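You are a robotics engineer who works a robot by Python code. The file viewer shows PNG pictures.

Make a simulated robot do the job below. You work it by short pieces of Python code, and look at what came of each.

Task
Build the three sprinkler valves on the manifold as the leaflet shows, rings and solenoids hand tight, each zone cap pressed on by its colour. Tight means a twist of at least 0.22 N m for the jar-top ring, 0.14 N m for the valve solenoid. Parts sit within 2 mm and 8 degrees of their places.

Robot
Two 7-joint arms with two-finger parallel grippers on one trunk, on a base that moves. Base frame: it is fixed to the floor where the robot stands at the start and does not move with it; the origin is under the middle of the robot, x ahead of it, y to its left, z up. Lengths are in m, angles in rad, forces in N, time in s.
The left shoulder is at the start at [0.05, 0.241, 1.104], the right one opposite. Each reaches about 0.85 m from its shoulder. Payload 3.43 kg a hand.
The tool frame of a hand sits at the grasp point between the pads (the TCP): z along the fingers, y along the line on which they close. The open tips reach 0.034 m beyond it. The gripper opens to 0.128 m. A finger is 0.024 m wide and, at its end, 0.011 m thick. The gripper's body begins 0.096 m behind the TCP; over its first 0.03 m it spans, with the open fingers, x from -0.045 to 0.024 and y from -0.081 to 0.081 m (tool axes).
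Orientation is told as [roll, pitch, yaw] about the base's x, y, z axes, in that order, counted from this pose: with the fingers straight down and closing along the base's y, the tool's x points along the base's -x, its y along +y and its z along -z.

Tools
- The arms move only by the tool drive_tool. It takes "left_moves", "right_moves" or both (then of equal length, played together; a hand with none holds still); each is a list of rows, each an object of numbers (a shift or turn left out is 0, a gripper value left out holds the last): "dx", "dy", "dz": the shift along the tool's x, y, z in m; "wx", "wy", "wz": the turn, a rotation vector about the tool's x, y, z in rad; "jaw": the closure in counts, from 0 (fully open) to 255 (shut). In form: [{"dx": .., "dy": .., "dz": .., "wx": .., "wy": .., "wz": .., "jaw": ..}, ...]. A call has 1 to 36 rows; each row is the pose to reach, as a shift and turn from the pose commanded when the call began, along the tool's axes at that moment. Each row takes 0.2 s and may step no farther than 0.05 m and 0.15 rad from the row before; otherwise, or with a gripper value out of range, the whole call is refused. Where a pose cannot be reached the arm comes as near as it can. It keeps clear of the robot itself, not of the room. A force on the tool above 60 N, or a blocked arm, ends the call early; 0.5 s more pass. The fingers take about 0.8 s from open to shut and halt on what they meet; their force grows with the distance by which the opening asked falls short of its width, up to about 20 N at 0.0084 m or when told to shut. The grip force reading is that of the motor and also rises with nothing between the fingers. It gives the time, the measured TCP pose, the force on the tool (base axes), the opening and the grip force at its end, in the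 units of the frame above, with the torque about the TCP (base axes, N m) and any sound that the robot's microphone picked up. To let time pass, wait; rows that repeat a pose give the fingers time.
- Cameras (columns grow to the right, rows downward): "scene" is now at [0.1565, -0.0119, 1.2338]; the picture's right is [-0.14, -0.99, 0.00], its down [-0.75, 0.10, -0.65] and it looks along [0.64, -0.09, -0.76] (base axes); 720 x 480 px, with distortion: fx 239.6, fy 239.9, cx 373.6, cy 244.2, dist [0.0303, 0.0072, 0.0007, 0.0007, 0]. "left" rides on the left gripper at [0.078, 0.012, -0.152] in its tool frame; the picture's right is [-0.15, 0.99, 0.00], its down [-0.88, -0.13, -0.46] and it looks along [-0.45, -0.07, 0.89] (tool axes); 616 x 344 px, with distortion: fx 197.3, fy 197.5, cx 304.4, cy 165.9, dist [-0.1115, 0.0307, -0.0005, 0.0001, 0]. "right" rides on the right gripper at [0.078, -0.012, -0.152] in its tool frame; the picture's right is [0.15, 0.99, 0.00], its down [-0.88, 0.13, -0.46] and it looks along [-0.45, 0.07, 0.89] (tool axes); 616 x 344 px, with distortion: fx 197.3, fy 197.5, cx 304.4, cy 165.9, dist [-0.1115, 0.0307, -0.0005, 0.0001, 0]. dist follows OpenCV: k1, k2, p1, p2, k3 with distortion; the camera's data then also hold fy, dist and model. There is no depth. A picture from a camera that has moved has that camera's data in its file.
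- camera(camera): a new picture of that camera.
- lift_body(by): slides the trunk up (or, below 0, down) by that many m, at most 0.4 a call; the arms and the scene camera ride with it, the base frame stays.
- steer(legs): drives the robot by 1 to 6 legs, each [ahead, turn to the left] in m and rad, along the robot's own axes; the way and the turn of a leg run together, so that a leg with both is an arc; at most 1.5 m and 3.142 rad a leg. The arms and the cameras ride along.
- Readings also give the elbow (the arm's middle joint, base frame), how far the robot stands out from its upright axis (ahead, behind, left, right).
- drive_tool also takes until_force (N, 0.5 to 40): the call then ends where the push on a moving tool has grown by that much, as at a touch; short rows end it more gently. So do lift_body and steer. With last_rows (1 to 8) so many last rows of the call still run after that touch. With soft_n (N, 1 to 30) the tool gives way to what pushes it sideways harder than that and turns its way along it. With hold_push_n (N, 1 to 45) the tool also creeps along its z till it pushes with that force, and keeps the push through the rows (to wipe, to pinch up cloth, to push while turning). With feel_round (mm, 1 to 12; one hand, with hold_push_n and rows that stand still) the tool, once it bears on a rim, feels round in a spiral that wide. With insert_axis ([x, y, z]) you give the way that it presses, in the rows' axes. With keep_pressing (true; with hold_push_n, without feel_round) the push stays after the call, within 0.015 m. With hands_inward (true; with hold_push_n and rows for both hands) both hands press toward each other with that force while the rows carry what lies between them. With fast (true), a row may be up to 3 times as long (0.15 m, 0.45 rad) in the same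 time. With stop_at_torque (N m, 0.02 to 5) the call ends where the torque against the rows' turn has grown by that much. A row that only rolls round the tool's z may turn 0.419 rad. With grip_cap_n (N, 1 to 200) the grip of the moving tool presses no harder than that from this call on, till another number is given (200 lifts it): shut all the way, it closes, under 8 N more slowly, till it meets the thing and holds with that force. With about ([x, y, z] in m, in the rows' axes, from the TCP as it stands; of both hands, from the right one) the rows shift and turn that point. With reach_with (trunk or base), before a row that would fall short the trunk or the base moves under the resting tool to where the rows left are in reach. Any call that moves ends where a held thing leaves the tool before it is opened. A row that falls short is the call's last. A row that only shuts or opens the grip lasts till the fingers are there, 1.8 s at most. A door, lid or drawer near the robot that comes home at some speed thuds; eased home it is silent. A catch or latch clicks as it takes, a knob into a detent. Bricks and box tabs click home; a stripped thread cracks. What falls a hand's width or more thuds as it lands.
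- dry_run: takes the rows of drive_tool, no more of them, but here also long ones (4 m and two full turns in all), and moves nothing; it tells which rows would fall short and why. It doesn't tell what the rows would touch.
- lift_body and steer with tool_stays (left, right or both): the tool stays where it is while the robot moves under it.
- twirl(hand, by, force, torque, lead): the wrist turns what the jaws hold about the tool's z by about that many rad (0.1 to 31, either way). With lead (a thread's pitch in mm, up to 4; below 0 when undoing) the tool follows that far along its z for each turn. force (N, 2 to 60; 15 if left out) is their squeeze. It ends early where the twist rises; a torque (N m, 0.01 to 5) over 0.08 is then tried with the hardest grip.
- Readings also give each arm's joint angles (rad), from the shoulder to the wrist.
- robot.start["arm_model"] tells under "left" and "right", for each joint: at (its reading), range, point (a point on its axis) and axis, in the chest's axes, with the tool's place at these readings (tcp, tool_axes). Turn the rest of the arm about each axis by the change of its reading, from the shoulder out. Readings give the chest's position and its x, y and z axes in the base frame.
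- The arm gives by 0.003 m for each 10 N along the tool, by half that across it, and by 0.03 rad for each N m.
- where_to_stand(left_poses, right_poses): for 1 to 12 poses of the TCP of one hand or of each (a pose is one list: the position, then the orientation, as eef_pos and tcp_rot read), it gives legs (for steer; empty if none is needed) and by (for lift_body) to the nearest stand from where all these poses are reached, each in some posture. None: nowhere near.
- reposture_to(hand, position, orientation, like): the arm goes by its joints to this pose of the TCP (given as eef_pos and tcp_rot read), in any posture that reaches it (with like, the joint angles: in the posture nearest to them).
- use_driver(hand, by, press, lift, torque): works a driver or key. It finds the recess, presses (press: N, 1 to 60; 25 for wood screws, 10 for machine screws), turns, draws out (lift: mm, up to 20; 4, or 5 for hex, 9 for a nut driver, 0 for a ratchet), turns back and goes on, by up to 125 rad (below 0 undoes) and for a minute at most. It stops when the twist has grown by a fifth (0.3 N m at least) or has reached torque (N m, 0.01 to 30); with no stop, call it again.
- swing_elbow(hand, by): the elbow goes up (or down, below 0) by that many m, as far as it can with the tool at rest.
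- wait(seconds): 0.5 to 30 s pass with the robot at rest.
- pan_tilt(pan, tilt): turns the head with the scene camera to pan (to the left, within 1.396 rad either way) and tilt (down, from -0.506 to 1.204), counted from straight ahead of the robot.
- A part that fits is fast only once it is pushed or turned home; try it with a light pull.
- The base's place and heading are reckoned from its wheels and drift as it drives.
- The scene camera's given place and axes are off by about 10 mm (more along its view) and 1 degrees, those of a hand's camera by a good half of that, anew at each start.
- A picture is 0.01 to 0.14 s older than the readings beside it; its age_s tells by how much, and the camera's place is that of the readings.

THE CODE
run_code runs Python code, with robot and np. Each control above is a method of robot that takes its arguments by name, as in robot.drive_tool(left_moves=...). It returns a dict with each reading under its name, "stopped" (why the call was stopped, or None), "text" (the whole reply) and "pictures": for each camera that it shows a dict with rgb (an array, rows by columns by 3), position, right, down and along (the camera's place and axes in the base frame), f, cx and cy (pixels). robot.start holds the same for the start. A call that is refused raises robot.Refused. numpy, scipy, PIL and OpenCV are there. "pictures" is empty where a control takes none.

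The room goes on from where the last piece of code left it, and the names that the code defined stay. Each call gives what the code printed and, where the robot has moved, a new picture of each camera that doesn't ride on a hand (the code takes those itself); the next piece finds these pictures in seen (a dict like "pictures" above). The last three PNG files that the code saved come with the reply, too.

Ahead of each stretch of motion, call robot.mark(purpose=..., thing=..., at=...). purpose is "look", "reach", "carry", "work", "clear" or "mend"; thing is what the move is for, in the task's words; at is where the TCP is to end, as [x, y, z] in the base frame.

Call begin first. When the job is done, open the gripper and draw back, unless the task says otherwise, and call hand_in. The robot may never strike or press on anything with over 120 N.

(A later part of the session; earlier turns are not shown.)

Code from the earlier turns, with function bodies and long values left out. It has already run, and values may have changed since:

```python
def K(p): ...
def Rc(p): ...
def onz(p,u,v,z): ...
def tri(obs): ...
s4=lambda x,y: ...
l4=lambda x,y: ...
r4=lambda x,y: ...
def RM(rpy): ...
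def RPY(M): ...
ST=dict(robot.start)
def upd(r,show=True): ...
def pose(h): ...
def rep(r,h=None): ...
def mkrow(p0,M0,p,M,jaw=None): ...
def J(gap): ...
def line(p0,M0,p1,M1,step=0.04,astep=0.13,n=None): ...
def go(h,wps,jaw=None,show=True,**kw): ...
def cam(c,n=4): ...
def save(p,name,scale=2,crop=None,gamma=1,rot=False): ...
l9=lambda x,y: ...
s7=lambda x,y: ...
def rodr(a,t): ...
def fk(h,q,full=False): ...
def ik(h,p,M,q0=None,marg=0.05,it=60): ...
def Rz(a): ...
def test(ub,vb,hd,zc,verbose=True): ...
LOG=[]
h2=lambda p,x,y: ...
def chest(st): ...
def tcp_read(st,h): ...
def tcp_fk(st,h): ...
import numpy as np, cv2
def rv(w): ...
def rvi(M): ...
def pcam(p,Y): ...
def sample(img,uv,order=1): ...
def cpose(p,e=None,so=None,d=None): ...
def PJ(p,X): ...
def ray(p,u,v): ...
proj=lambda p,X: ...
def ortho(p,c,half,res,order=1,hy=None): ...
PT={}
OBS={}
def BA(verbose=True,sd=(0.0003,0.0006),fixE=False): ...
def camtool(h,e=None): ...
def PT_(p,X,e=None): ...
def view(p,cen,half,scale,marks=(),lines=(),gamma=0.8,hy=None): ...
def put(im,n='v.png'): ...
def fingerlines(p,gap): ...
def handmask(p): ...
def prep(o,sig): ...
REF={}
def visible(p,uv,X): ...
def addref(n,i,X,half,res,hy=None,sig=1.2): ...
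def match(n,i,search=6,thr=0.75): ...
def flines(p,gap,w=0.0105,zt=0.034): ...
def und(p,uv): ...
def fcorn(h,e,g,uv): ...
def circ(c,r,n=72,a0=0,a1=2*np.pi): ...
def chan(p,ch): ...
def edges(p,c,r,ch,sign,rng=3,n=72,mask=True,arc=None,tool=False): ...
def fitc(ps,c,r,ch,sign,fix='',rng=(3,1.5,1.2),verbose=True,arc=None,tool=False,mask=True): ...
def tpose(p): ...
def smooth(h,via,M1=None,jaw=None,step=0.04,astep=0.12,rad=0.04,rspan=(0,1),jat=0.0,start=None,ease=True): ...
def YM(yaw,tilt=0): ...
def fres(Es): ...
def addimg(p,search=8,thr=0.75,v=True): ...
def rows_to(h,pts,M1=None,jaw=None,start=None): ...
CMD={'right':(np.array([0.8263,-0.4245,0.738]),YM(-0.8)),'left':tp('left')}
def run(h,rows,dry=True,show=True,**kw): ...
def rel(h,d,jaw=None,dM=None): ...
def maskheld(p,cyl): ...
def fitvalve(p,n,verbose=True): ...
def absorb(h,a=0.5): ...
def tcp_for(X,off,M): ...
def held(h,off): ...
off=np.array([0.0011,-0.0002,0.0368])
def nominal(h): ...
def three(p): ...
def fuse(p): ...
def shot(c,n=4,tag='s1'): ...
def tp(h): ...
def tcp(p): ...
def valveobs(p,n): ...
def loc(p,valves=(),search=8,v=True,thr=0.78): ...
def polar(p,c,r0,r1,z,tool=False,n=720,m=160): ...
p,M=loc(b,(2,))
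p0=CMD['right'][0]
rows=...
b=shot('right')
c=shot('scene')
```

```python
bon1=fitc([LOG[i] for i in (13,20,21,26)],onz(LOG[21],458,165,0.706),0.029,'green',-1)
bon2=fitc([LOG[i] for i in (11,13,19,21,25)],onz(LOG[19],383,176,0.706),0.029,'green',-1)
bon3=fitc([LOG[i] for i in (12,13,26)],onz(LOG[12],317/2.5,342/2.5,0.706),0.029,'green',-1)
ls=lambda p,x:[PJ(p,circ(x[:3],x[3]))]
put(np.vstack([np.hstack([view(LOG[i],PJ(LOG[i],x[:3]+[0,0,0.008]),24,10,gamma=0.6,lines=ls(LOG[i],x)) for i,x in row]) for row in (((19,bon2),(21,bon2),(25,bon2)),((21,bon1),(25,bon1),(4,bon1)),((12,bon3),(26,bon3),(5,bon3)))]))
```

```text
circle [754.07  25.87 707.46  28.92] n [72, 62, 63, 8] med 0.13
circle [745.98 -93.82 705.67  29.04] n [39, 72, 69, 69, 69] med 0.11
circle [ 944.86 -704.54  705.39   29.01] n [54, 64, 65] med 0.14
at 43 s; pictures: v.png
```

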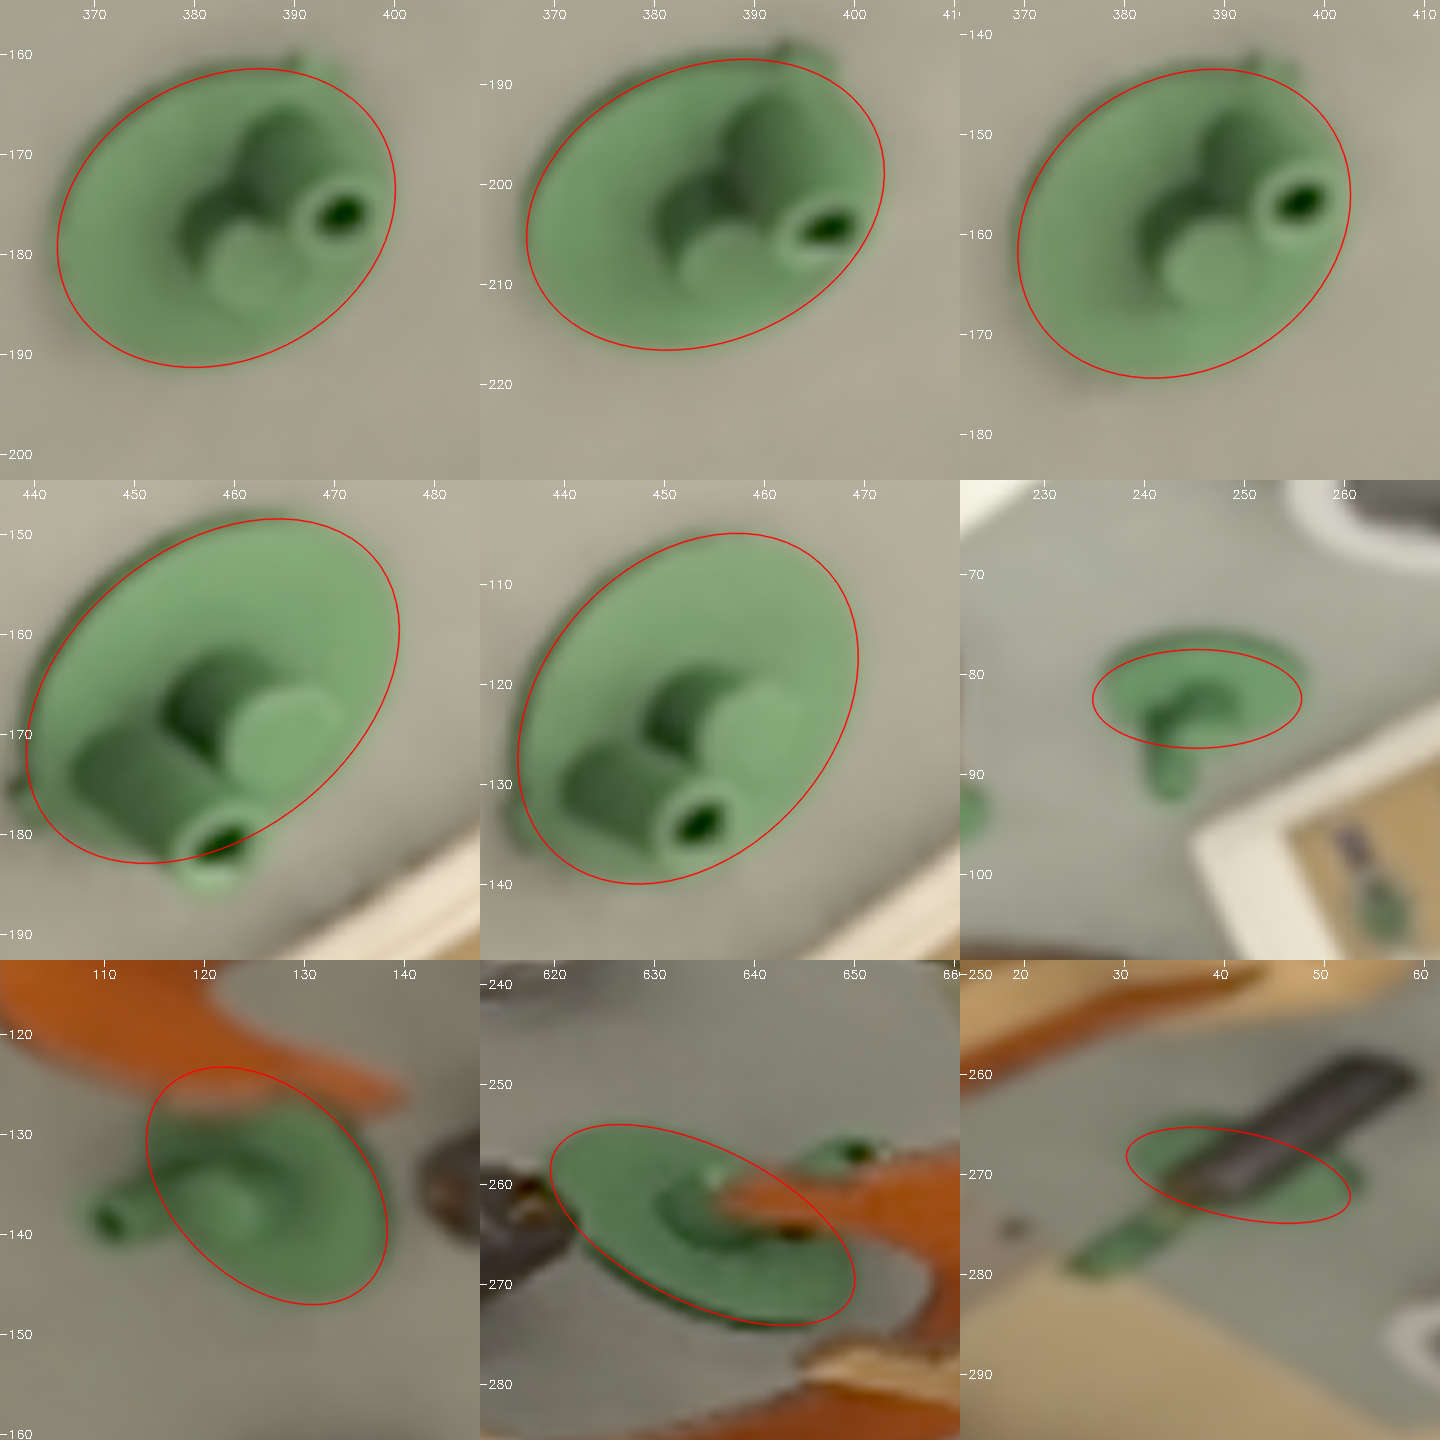

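```python
G=LOG
p2=tri([(G[19],394.5,176),(G[21],397.5,204.3),(G[25],397.5,156.8),(G[13],368.5,247.3)]); print(p2)
p1=tri([(G[21],459,181),(G[25],453.3,134),(G[13],341,230.5)]); print(p1)
p3=tri([(G[12],110.3,139),(G[26],650.3,257)]); print(p3)
zt=0.731
for nm,bn,ob in(('1',bon1,(G[25],453.3,134)),('2',bon2,(G[25],397.5,156.8)),('3',bon3,(G[12],110.3,139))):
    for z in (0.728,0.731,0.734):
        d=onz(*ob,z)[:2]-bn[:2]; print(nm,z,np.hypot(*d).round(4),np.arctan2(d[1],d[0]).round(3))
put(np.hstack([view(G[12],(110,120),100,4,hy=90,gamma=0.7),view(G[26],(640,260),66,6,hy=60,gamma=0.7)]))
```

```text
(array([ 0.7368, -0.0796,  0.7294]), [array([-0.5, -0.3]), array([-0.8, -0.4]), array([-0.6, -0.2]), array([-0.3, -1.1])])
(array([0.7602, 0.0111, 0.7266]), [array([-0.9,  0. ]), array([-0.3,  0.8]), array([-0.7, -0.1])])
(array([ 0.9542, -0.7197,  0.7297]), [array([0.4, 0.3]), array([0.6, 0.2])])
1 0.728 0.0152 -1.296
1 0.731 0.0162 -1.455
1 0.734 0.0175 -1.593
2 0.728 0.0168 2.024
2 0.731 0.0174 2.141
2 0.734 0.0182 2.25
3 0.728 0.0204 -1.036
3 0.731 0.017 -1.089
3 0.734 0.0137 -1.168
at 43 s; pictures: v.png
```

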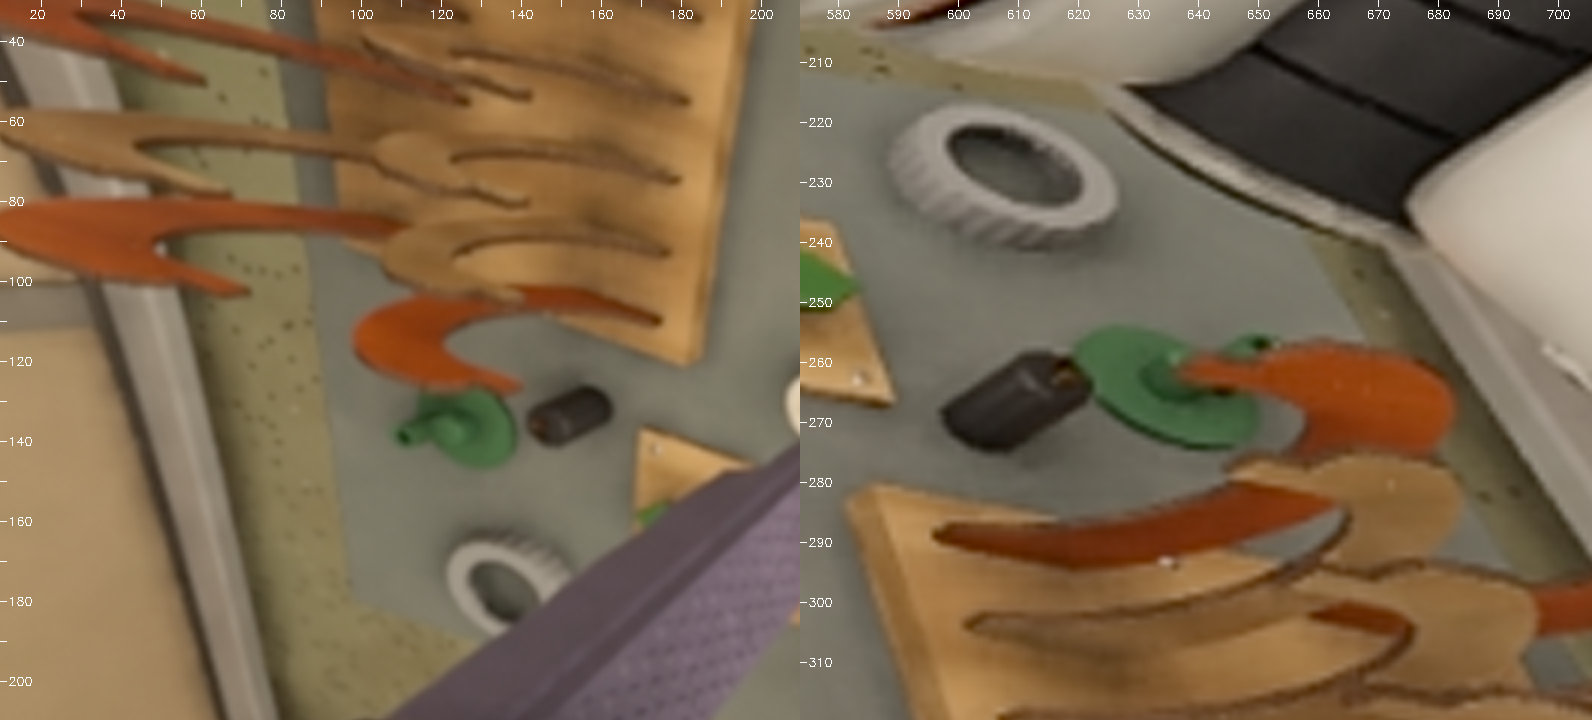

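```python
print('rib tip',tri([(G[12],140,126.5),(G[26],636,261.5)]))
print('rib foot',tri([(G[12],175,110),(G[26],596,288.5)]))
print('rib bulge',tri([(G[12],98,114),(G[26],683,268)]))
print('rib2 tip',tri([(G[12],140,104.5),(G[26],644.5,277.5)]))
print('rack corner',tri([(G[12],184,121),(G[26],585,281)]))
print('ribR tip',onz(G[12],72,102.5,0.855),onz(G[12],10,86,0.84))
sol3=tri([(G[12],145,136),(G[26],617.5,262)]); print('sol3 top',sol3)
ring3=fitc([G[26],G[12],G[16]],onz(G[26],608,226.5,0.718),0.026,'log',1)
```

```text
rib tip (array([ 0.8229, -0.5935,  0.8287]), [array([-0., -0.]), array([-0.1, -0. ])])
rib foot (array([ 0.8228, -0.6009,  0.7197]), [array([0., 0.]), array([0.1, 0. ])])
rib bulge (array([ 0.8338, -0.6596,  0.8305]), [array([-0.9, -0.5]), array([-1. , -0.3])])
rib2 tip (array([ 0.7862, -0.5969,  0.8308]), [array([0.2, 0.1]), array([0.2, 0.1])])
rack corner (array([ 0.8338, -0.5775,  0.7229]), [array([-0.5, -0.8]), array([-0.9, -0.6])])
ribR tip [ 0.8166 -0.6697  0.855 ] [ 0.842 -0.751  0.84 ]
sol3 top (array([ 0.8966, -0.6368,  0.7437]), [array([0.1, 0.2]), array([0.2, 0.1])])
circle [1034.89 -654.1   725.56   24.13] n [67, 22, 72] med 0.1
at 43 s; pictures: none, as the robot has not moved
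```

```python
def smooth(h,via,M1=None,jaw=None,step=0.04,astep=0.12,rad=0.04,rspan=(0,1),jat=0.0,start=None,ease=True,n=None,end=0.002):
    p0,M0=start or CMD[h]; M1=M0 if M1 is None else M1
    Pn=[p0]+[np.array(v,float) for v in via]; pts=[p0]
    for k in range(1,len(Pn)-1):
        a,b,c=Pn[k-1],Pn[k],Pn[k+1]; la=np.linalg.norm(b-a); lc=np.linalg.norm(c-b)
        s=b+(a-b)/la*min(rad,la*(0.5 if k>1 else 0.7)); e=b+(c-b)/lc*min(rad,lc*(0.5 if k<len(Pn)-2 else 0.7))
        pts+=[(1-t)**2*s+2*t*(1-t)*b+t*t*e for t in np.linspace(0,1,12)]
    pts.append(Pn[-1]); pts=np.array(pts); cs=np.r_[0,np.cumsum(np.linalg.norm(np.diff(pts,axis=0),axis=1)+1e-9)]; Lh=cs[-1]
    w=M1 if np.ndim(M1)==1 else rvi(M0.T@M1)
    fr=np.linspace(0,1,1500); rf=np.clip((fr-rspan[0])/(rspan[1]-rspan[0]),0,1); fm=(fr[1:]+fr[:-1])/2
    st=step*np.ones(len(fm))
    if ease: st=np.minimum(step,np.minimum(0.010+fm*Lh*0.9,end+(1-fm)*Lh*0.8))
    cost=np.r_[0,np.cumsum(np.maximum(np.diff(fr)*Lh/st,np.diff(rf)*np.linalg.norm(w)/astep))]; n=n or max(1,int(np.ceil(cost[-1])))
    f=np.interp(np.arange(1,n+1)/n*cost[-1],cost,fr); rows=[]
    for x in f:
        pos=np.array([np.interp(x*Lh,cs,pts[:,k]) for k in range(3)])
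        rows.append(mkrow(p0,M0,pos,M0@rv(w*np.interp(x,fr,rf)),jaw if (jaw is not None and x>=jat) else None))
    return rows
def advance(h,w):
    p0,M0=CMD[h]; CMD[h]=(p0+M0@[w.get(k,0) for k in('dx','dy','dz')],M0@rv([w.get(k,0) for k in('wx','wy','wz')]))
def run2(lr,rr,**kw):
    t=robot.dry_run(left_moves=lr,right_moves=rr)['text']
    if not t.startswith('every row'): print('DRY:',t); raise Exception('not in reach')
    r=upd(robot.drive_tool(left_moves=lr,right_moves=rr,**kw)); rep(r)
    for h,rows in(('left',lr),('right',rr)):
        p,M=tp(h)
        if r['stopped'] is None: advance(h,rows[-1])
        else: CMD[h]=(p,M)
        print(' ',h,'tcp',(p*1000).round(1),'err',((p-CMD[h][0])*1000).round(1),(1000*rvi(M@CMD[h][1].T)).round(1))
    return r
for n in('V3',): DONE={'V3'}
red1=fitc([G[i] for i in (11,12,13,26)],red1[:3],0.029,'red',-1); red2=fitc([G[i] for i in (11,12,13,26)],red2[:3],0.029,'red',-1)
CMD['left']=tcp(G[11]); absorb('right',0.7)
lr=smooth('left',[(0.66,-0.15,0.90),(*red2[:2],0.86),(*red2[:2],0.772)],YM(0.3),jaw=J(0.024),rspan=(0,0.7))
rr=smooth('right',[(0.66,-0.26,0.92),(0.90,-0.66,0.92)],YM(-1.06),jaw=J(0.04),n=len(lr),step=0.045,end=0.012); print(len(lr))
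robot.mark(purpose='reach',thing='diaphragm',at=[*red2[:2],0.747])
r=run2(lr,rr)
a=shot('left'); loc(a); b=shot('right'); loc(b)
x=fitc([a],red2[:3],0.029,'red',-1,fix='z')
put(view(a,(308,150),150,4.5,hy=100,lines=[PJ(a,circ(red2[:3],0.029))]+flines(a,ST['left_finger_gap']+0.0024,0.012)),'l.png'); put(view(b,(308,130),190,4,hy=125),'r.png')
```

```text
circle [ 616.03 -248.48  708.46   29.16] n [72, 72, 72, 72] med 0.08
circle [ 698.79 -243.61  708.19   29.1 ] n [72, 71, 72, 72] med 0.07
16
t 47.2 stopped: None
  left [0.6998, -0.2444, 0.7735] [-0.002, -0.004, 0.301] F [-0.2, 0.2, -0.8] T [-0.04, 0.0, -0.01] gap 0.0236 gf 0.0 q [1.382, -0.157, -1.651, 1.23, -1.735, 1.459, -1.792]
  right [0.8983, -0.6603, 0.9228] [-0.004, -0.001, -1.06] F [0.7, 0.4, -0.8] T [-0.01, 0.01, -0.03] gap 0.0393 gf 0.0 q [1.492, 1.237, -1.255, 1.152, -1.696, 1.784, -1.827]
  > left joints allow a turn about the tool's z of: [1.222, -4.887]
  > right joints allow a turn about the tool's z of: [4.712, -1.047]
  left tcp [ 700.  -243.6  772.6] err [ 1.2 -0.   0.6] [-0.1 -4.6  1.5]
  right tcp [ 899.1 -660.   922.8] err [-0.9  0.   2.8] [-2.6  3.  -0.9]
27 loc d [-0.5 -0.5 -0.7 -0.2  0.7 -0.2] {'psRR': 0.3, 'pmRR': 0.4, 'disc0': 0.0, 'disc1': 0.2, 'disc3': 0.2} tcp [ 699.4 -244.1  771.8]
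28 no marks
circle [ 698.63 -243.2   708.19   29.21] n [38] med 0.04
at 47 s; pictures: scene, l.png, r.png
```

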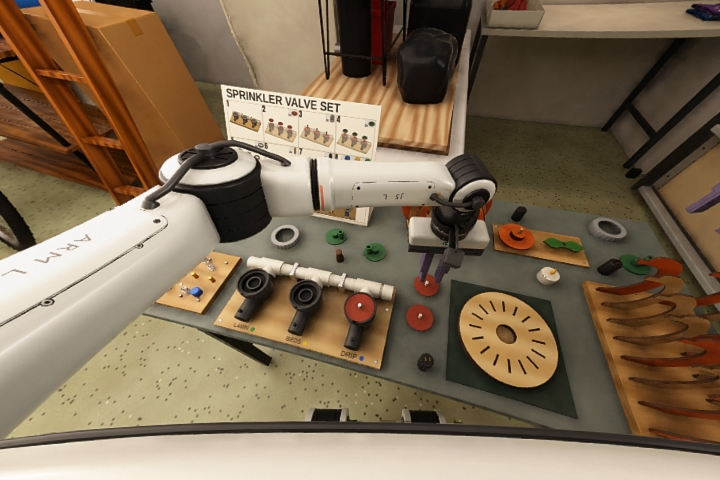

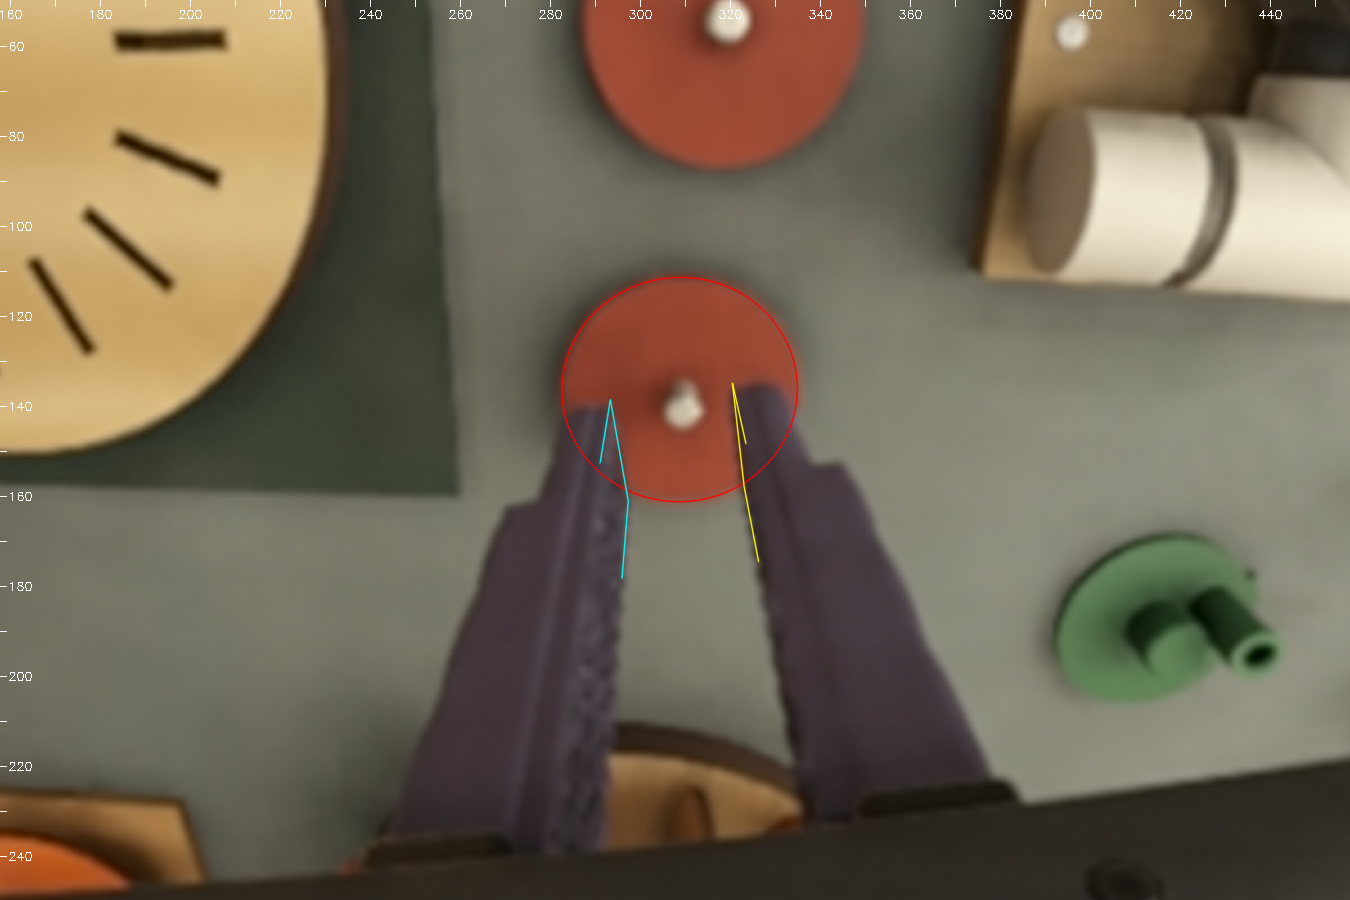

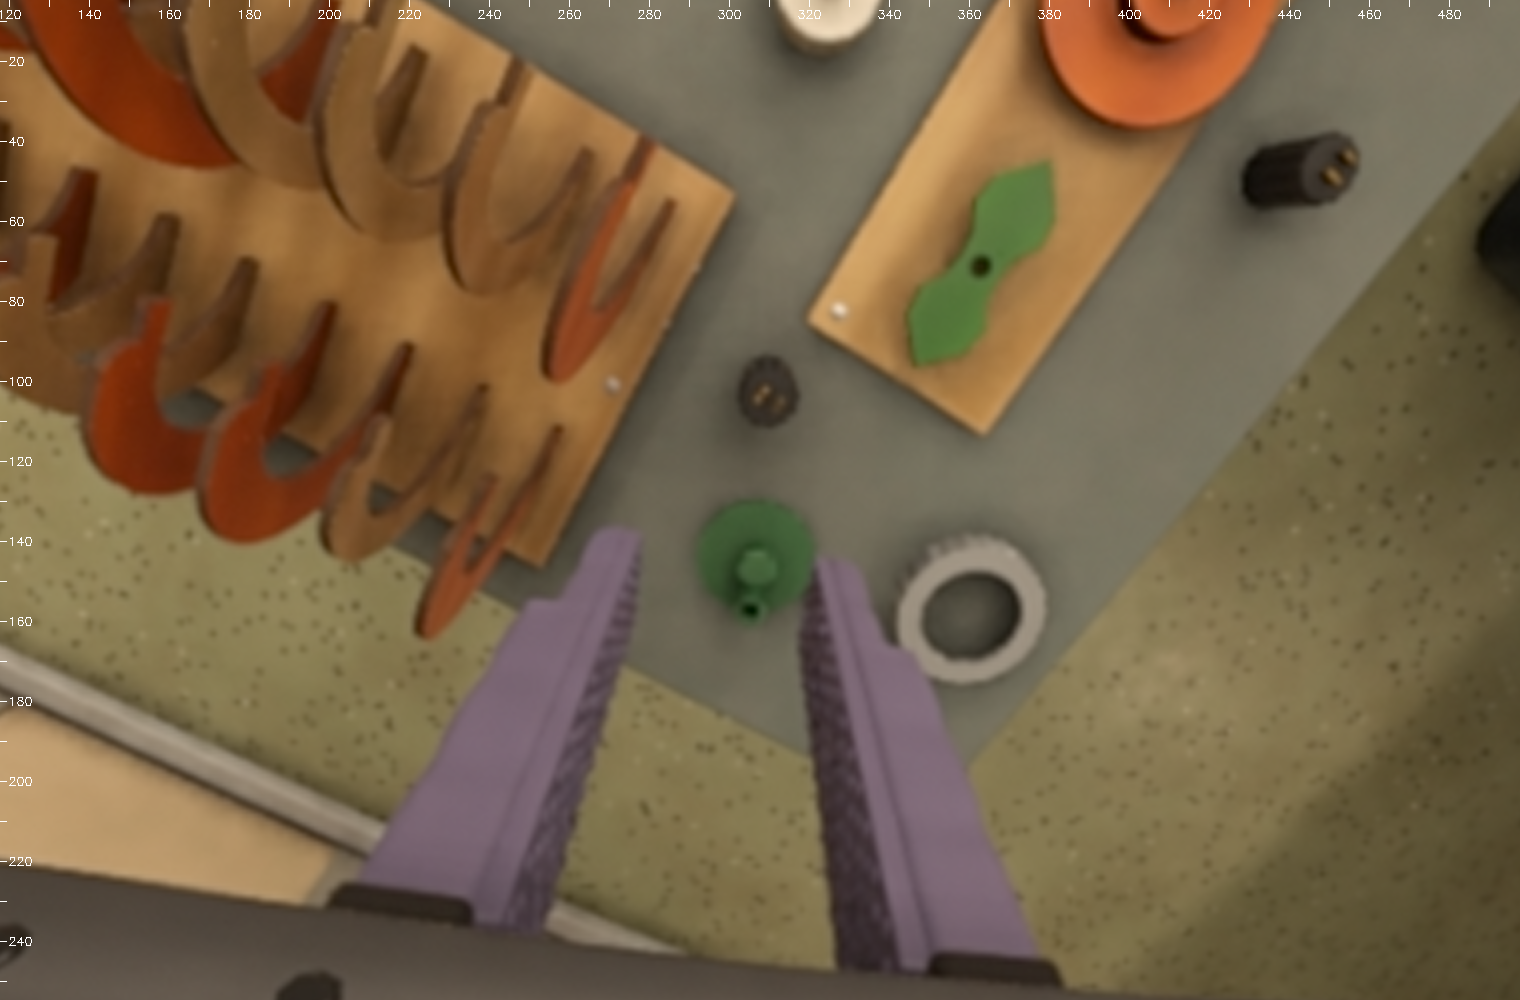

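```python
def sync(p,a=0.7):
    h=p['cam']; t,M=tcp(p); p0,M0=CMD[h]; CMD[h]=(p0+a*(t-p0),rv(0.5*a*rvi(M@M0.T))@M0)
def grip_at(h,X,M=None,jaw=255,pre=None,via=(),**kw):
    rows=smooth(h,list(via)+[X],M,jaw=pre,step=0.02,rad=0.015); rows.append(dict(rows[-1],jaw=jaw))
    return run(h,rows,**kw)
sync(a)
r=grip_at('left',[0.6987,-0.2433,0.7465],YM(0.3))
a=shot('left'); p,M=loc(a)
x=fitc([a],red2[:3],0.029,'red',-1,fix='z'); off=M.T@(x[:3]-p); print(off)
put(view(a,(308,150),50,9,lines=[PJ(a,circ(x[:3],0.029))]+flines(a,ST['left_finger_gap']+0.0024,0.012)),'l.png')
```

```text
t 48.9 stopped: None
  left [0.7011, -0.2437, 0.7471] [-0.002, 0.004, 0.299] F [-0.2, -0.7, -0.5] T [-0.01, 0.0, -0.01] gap 0.0065 gf 20.1 q [1.34, -0.168, -1.682, 1.19, -1.756, 1.419, -1.812]
  > left joints allow a turn about the tool's z of: [1.047, -4.887]
  tcp [ 700.6 -243.3  747.1] [-0.0023  0.0017  0.3006] rows 5 err [ 1.9 -0.   0.6] [-2.7  1.   0.6]
29 loc d [-0.5 -0.5 -0.8  0.4  0.8  0.8] {'psRR': 0.4, 'pmRR': 0.5, 'disc0': 0.1, 'disc1': 0.1} tcp [ 700.  -243.7  746.3]
circle [ 698.45 -244.28  708.19   29.1 ] n [38] med 0.07
[ 0.0015 -0.0001  0.0381]
at 49 s; pictures: scene, l.png
```

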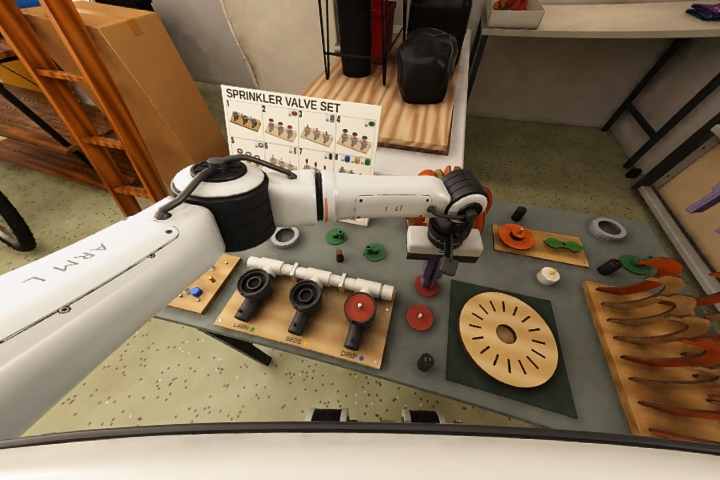

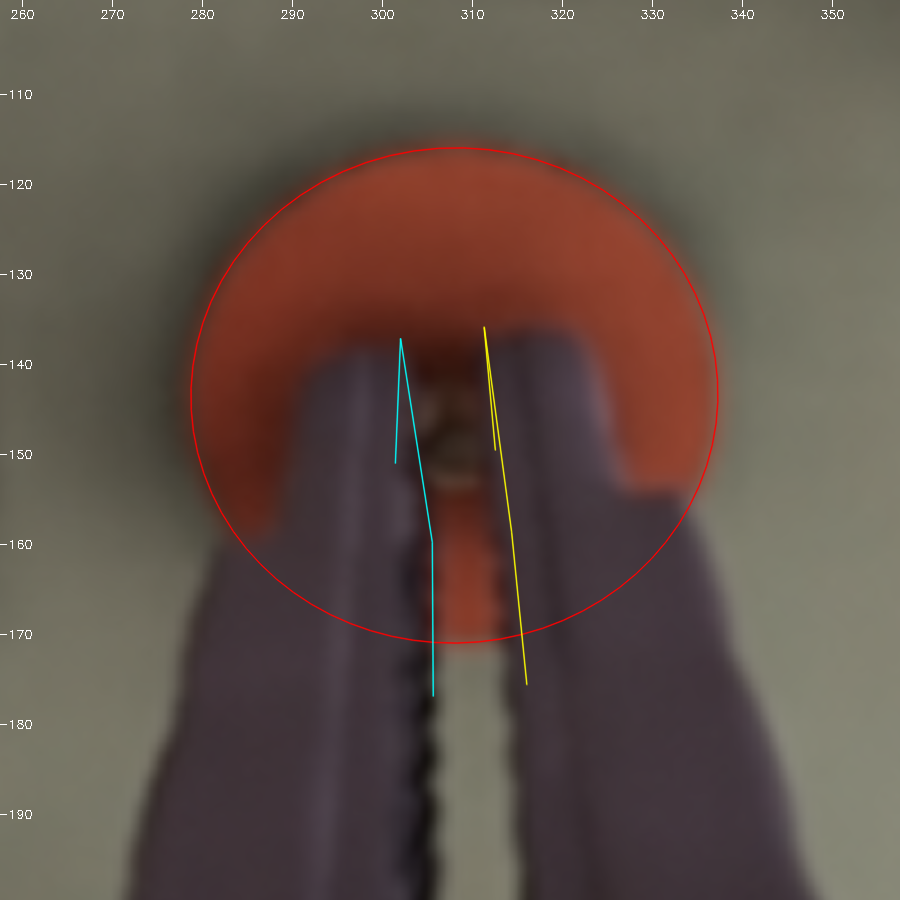

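```python
def carry(h,X,off,M,zc,pre=0.025,rspan=(0.1,0.8),via=(),**kw):
    g=tcp_for(X,off,M); p0=CMD[h][0]
    return run(h,smooth(h,[np.r_[p0[:2],zc]]+list(via)+[np.r_[g[:2],max(zc,g[2]+pre)],g],M,rspan=rspan,**kw))
sync(a); offD=off.copy(); M=YM(0.6)
robot.mark(purpose='carry',thing='diaphragm',at=[*PT['V2'][:2],0.802])
r=carry('left',[*PT['V2'][:2],0.777],offD,M,0.845)
a=shot('left'); maskheld(a,[(offD,0.029,0.036,0.04)]); p,M=loc(a,(1,)); print(p+M@offD-PT['V2'])
put(view(a,(308,130),150,4.5,hy=125,gamma=0.6,lines=[PJ(a,circ([*PT['V2'][:2],0.7687],0.032)),PT_(a,circ(offD,0.029))]),'l.png')
```

```text
t 51.9 stopped: None
  left [0.5539, -0.0102, 0.8156] [-0.001, 0.001, 0.601] F [-0.3, 0.3, -0.8] T [0.03, 0.04, 0.01] gap 0.0065 gf 20.5 q [1.424, 0.764, -1.587, 2.135, -1.723, 1.525, -1.524]
  > left joints allow a turn about the tool's z of: [1.396, -4.538]
  tcp [554.3 -10.4 815.7] [-0.0022  0.0003  0.5998] rows 13 err [-0.8  0.7  0.6] [-2.  -1.  -0.2]
30 loc d [ 0.7 -0.3 -0.4  0.7  0.5 -0.6] {'LAWN': 0.7, 'BEDS': 0.6, 'DRIP': 0.1, 'psFL': 0.2, 'psFR': 0.4, 'ptRR': 0.3, 'pmRL': 0.4, 'dotB': 0.2, 'dotY': 0.1, 'dotG': 0.1} tcp [554.9 -10.6 815.2]
[-0.0002  0.0004  0.015 ]
at 52 s; pictures: scene, l.png
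```

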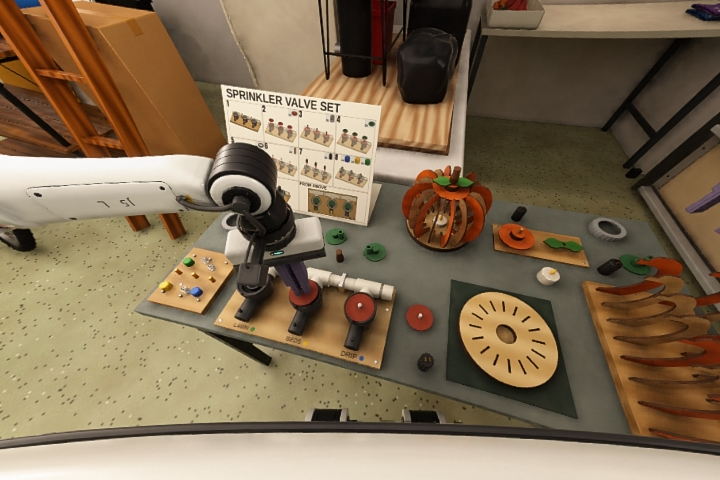

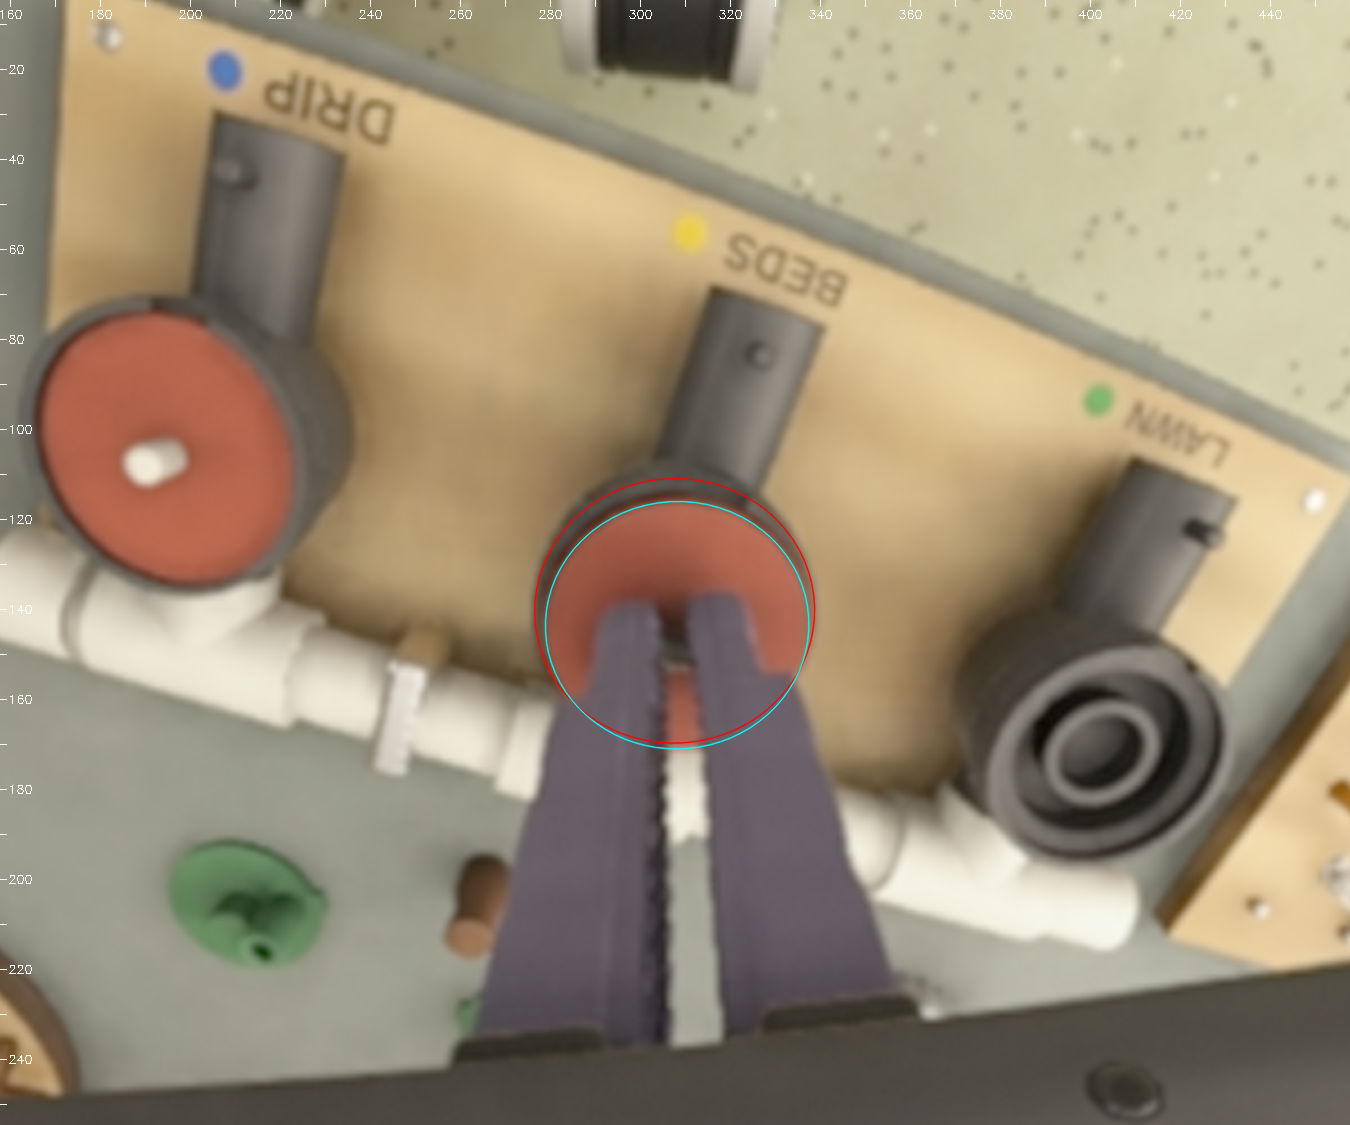

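```python
def delref(n):
    REF.pop(n,None); PT.pop(n,None); [OBS.pop(k) for k in list(OBS) if k[0]==n]
for n,uv in(('LAWN',(417,100)),('BEDS',(332,64)),('DRIP',(230,27))):
    delref(n); addref(n,30,onz(a,*uv,0.7133),0.0065,0.0005,0.018)
    for p in LOG:
        if p['id'] not in (7,19,20,21,22,23,24,25): match(n,p['id'],8,0.8)
NOM={h:nominal(h) for h in('left','right')}
for p in LOG: fuse(p)
BA(sd=(0.0005,0.001))
for n in('V1','V2','V3'): print(n,PT[n]*1000)
x=fitc([G[29]],red2[:3],0.029,'red',-1,fix='z'); p,M=tcp(G[29]); offD=M.T@(x[:3]-p); print(offD)
def lower(h,p,X,off,over=0.002,F=3,step=0.002,first=None,**kw):
    """bring the held point off to X (base), straight down, ending at a touch"""
    t,M=tcp(p); d=np.array(X)-(t+M@off); H=-d[2]+over; n=int(np.ceil(H/step)); rows=[]
    for k in range(1,n+1): rows.append(rel(h,[d[0],d[1],-H*k/n]))
    return run(h,rows,until_force=F,**kw)
r=lower('left',a,[*PT['V2'][:2],0.7635],offD)
a=shot('left'); maskheld(a,[(offD,0.029,0.036,0.04)]); p,M=loc(a,(1,)); print(p+M@offD-PT['V2'])
put(view(a,(308,140),48,9,gamma=0.5,hy=45,lines=[PJ(a,circ([*PT['V2'][:2],0.7687],0.032)),PT_(a,circ(offD,0.029))]))
```

```text
scene [ -6.8   3.6  -2.8  21.   -5.1 -15.9] +- [0.5 0.7 0.7 0.9 0.8 0.9]
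left [-1.6  2.4  9.5  0.2  1.2 -5.3] +- [0.3 0.5 0.7 0.8 0.7 0.9]
right [ 6.1 -1.5 10.   2.4 -0.1 -2.9] +- [0.3 0.5 0.7 0.8 0.6 0.9]
{'stand0': array([ 11.6,   2.5, -18.7]), 'mid': array([ 2.4,  1.6, -0.9])}
rms px {0: (58, 0.1), 1: (65, 0.07), 2: (70, 0.08), 3: (53, 0.08), 4: (13, 0.3), 5: (82, 0.08), 6: (61, 0.06), 8: (62, 0.09), 9: (47, 0.16), 10: (58, 0.1), 11: (43, 0.08), 12: (25, 0.13), 13: (47, 0.12), 14: (3, 0.09), 16: (3, 0.06), 19: (7, 0.06), 20: (8, 0.08), 21: (9, 0.1), 22: (8, 0.08), 23: (8, 0.09), 24: (8, 0.1), 25: (10, 0.17), 26: (3, 0.08), 27: (5, 0.09), 29: (4, 0.13), 30: (19, 0.08)}
V1 [539.0441 105.2673 761.7036]
V2 [553.6721 -12.1436 761.9395]
V3 [ 568.556  -129.2091  762.152 ]
circle [ 698.5  -244.16  708.19   29.07] n [38] med 0.07
[ 0.002  -0.0001  0.0385]
t 54.0 stopped: stopped in row 8 (left hand): the force on the tool changed by as much as was asked; the commanded pose now lies on the row's line, as far along as the tool got
  left [0.5546, -0.0106, 0.8036] [-0.001, 0.001, 0.601] F [0.3, -0.4, -0.2] T [-0.01, 0.01, -0.01] gap 0.0065 gf 20.1 q [1.401, 0.763, -1.602, 2.126, -1.752, 1.508, -1.527]
  > left joints allow a turn about the tool's z of: [1.396, -4.538]
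  > stopped in row 8 (left hand): the force on the tool changed by as much as was asked; the commanded pose now lies on the row's line, as far along as the tool got
  tcp [555.3 -10.3 803.6] [-0.0014  0.0015  0.6002] rows 8 err [0. 0. 0.] [0. 0. 0.]
31 loc d [ 0.  -0.2 -0.1 -0.3 -0.8 -1.1] {'psFL': 0.1, 'pmRL': 0.3, 'dotB': 0.1, 'dotY': 0.1, 'dotG': 0.1, 'LAWN': 0.2, 'BEDS': 0.1, 'DRIP': 0.0, 'V1': 0.1} tcp [555.5 -10.6 803.6]
[0.0002 0.0002 0.0032]
at 54 s; pictures: scene, v.png
```

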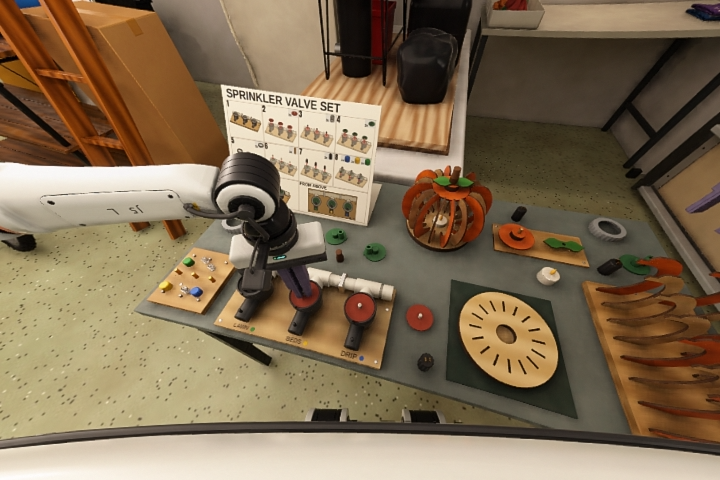

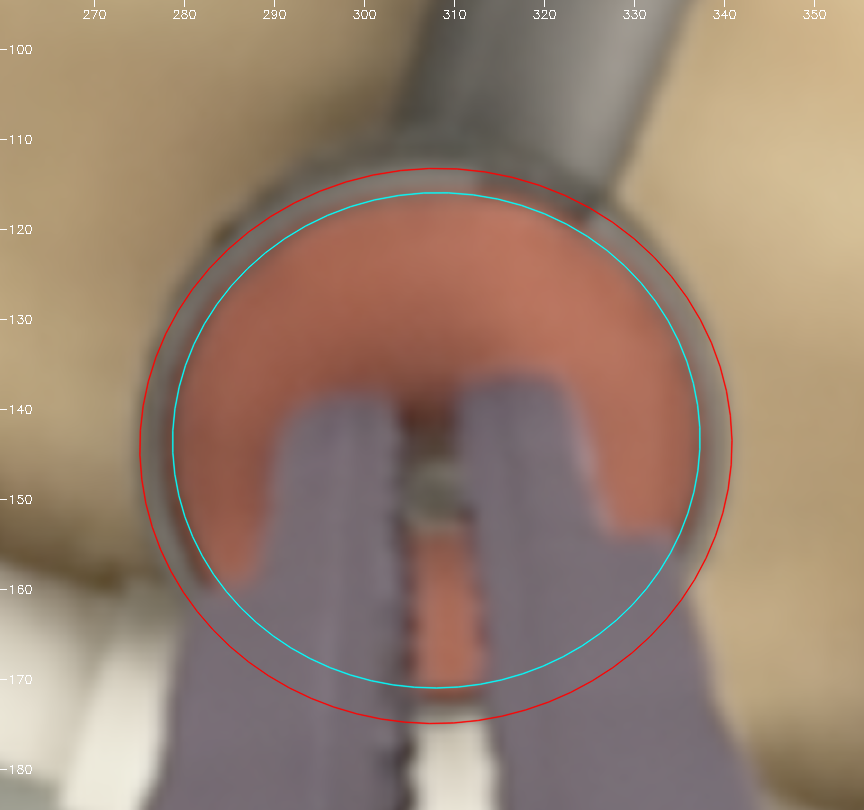

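```python
def leave(h,X,M,zc,gap0,gap,rspan=(0.1,0.8),via=(),pre=0.03,**kw):
    p0=CMD[h][0]
    rows=[rel(h,[0,0,0],J(gap0))]+smooth(h,[np.r_[p0[:2],zc]]+list(via)+[np.r_[X[:2],max(zc,X[2]+pre)],X],M,rspan=rspan,jaw=J(gap),jat=0.2)
    return run(h,rows,**kw)
robot.mark(purpose='reach',thing='diaphragm',at=[*red1[:2],0.747])
r=leave('left',[*red1[:2],0.768],YM(0.3),0.855,0.02,0.024)
a=shot('left'); p,M=loc(a)
x=fitc([a],np.r_[red1[:2],0.7082],0.029,'red',-1,fix='z')
put(view(a,(330,130),200,3.5,hy=125,gamma=0.6,lines=[PJ(a,circ(x[:3],0.029))]),'l.png')
```

```text
t 57.5 stopped: None
  left [0.614, -0.2507, 0.7691] [0.001, -0.001, 0.299] F [-0.9, 0.3, 0.4] T [0.01, -0.01, 0.02] gap 0.0243 gf 0.1 q [1.368, -0.058, -1.689, 1.613, -1.778, 1.478, -1.504]
  > left joints allow a turn about the tool's z of: [1.396, -4.712]
  tcp [ 614.5 -249.9  768.9] [0.0026 0.0002 0.2993] rows 14 err [-1.5 -1.4  0.9] [ 2.5  1.  -0.7]
32 loc d [ 0.4 -0.4 -0.1 -0.6 -0.2  0.7] {'psFR': 0.5, 'psRR': 0.3, 'pmFL': 1.0, 'pmRR': 0.2, 'disc0': 0.1, 'disc1': 0.1, 'disc2': 0.1, 'disc3': 0.0, 'dotB': 0.1, 'dotY': 0.1, 'cFR': 0.9} tcp [ 615.  -250.3  768.8]
circle [ 616.24 -248.38  708.2    29.2 ] n [36] med 0.05
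at 58 s; pictures: scene, l.png
```

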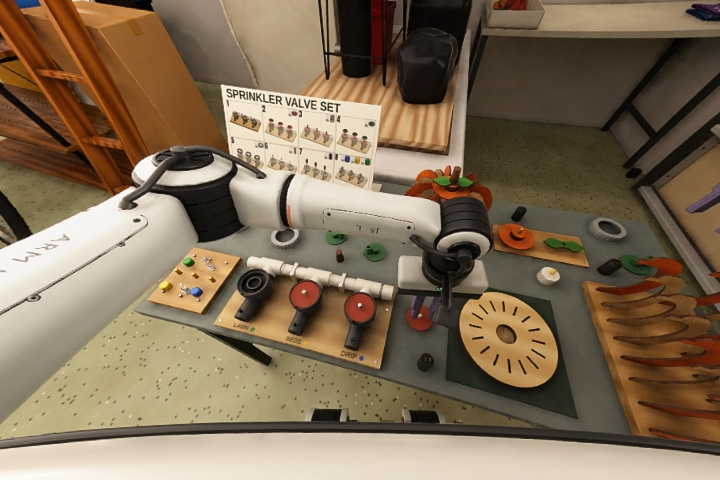

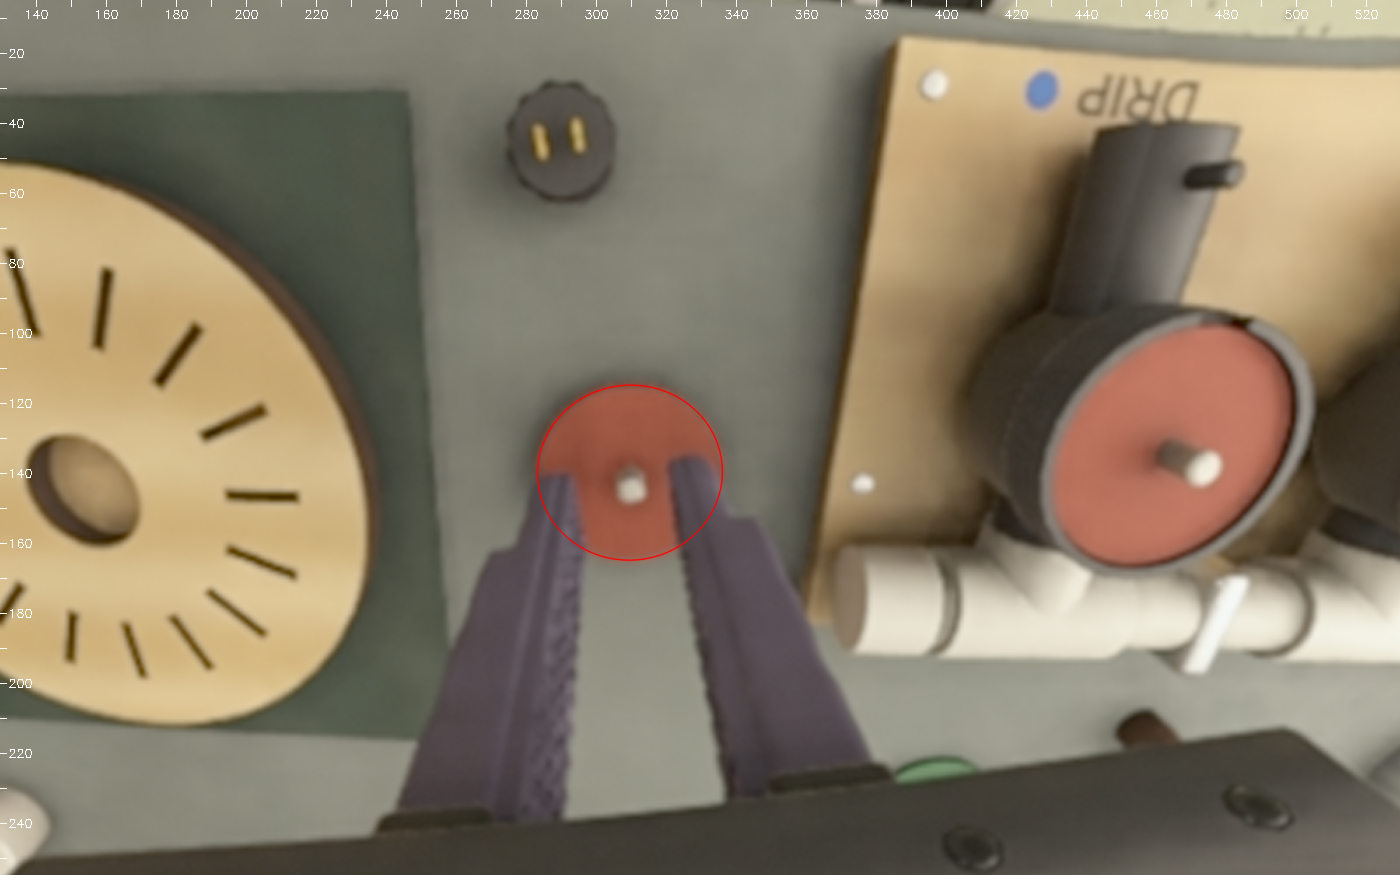

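```python
sync(a,0.5)
r=grip_at('left',[*x[:2],0.7465],YM(0.3))
a=shot('left'); p,M=loc(a)
x=fitc([a],np.r_[x[:2],0.7082],0.029,'red',-1,fix='z'); offD=M.T@(x[:3]-p); print(offD)
assert 0.005<r['left_finger_gap']<0.008
sync(a,0.5); M=YM(0.6)
robot.mark(purpose='carry',thing='diaphragm',at=[*PT['V1'][:2],0.803])
r=carry('left',[*PT['V1'][:2],0.777],offD,M,0.85)
a=shot('left'); maskheld(a,[(offD,0.029,0.036,0.04)]); p,M=loc(a); print(p+M@offD-PT['V1'])
put(view(a,(330,130),170,4.5,hy=125,gamma=0.6,lines=[PJ(a,circ([*PT['V1'][:2],0.7687],0.032)),PT_(a,circ(offD,0.029))]),'l.png')
```

```text
t 59.2 stopped: None
  left [0.6157, -0.2492, 0.7461] [0.001, -0.001, 0.299] F [0.0, -0.5, 0.5] T [0.01, -0.03, 0.01] gap 0.0064 gf 19.4 q [1.333, -0.059, -1.724, 1.583, -1.81, 1.44, -1.52]
  > left joints allow a turn about the tool's z of: [1.396, -4.887]
  tcp [ 616.1 -248.8  746.3] [0.0022 0.0011 0.3001] rows 4 err [-0.1 -0.4 -0.2] [1.8 1.7 0.1]
33 loc d [ 0.4  0.1  0.   0.4 -0.1  0.4] {'psFR': 0.7, 'psRR': 0.1, 'pmFL': 1.8, 'pmRR': 0.1, 'disc0': 0.1, 'disc1': 0.2, 'disc2': 0.3, 'disc3': 0.1, 'dotB': 0.3} tcp [ 616.5 -248.5  746.3]
circle [ 616.24 -248.68  708.2    29.08] n [36] med 0.03
[ 0.0003 -0.0001  0.0381]
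t 62.7 stopped: None
  left [0.5398, 0.1058, 0.8137] [0.003, -0.001, 0.601] F [-0.6, -0.4, -0.2] T [-0.04, 0.0, -0.01] gap 0.0064 gf 19.8 q [1.398, 1.084, -1.546, 2.082, -1.707, 1.499, -1.895]
  > left joints allow a turn about the tool's z of: [1.047, -4.887]
  tcp [539.8 105.9 814.2] [ 0.0022 -0.0025  0.6001] rows 16 err [ 0.6  0.4 -0.9] [ 3.2 -0.9  0.1]
34 loc d [-0.6 -0.3  0.3 -0.  -0.3 -0.7] {'psFL': 0.1, 'ptRR': 0.3, 'dotY': 0.1, 'dotG': 0.0, 'LAWN': 0.2, 'BEDS': 0.1} tcp [539.3 105.6 814.4]
[0.0001 0.0001 0.0146]
at 63 s; pictures: scene, l.png
```

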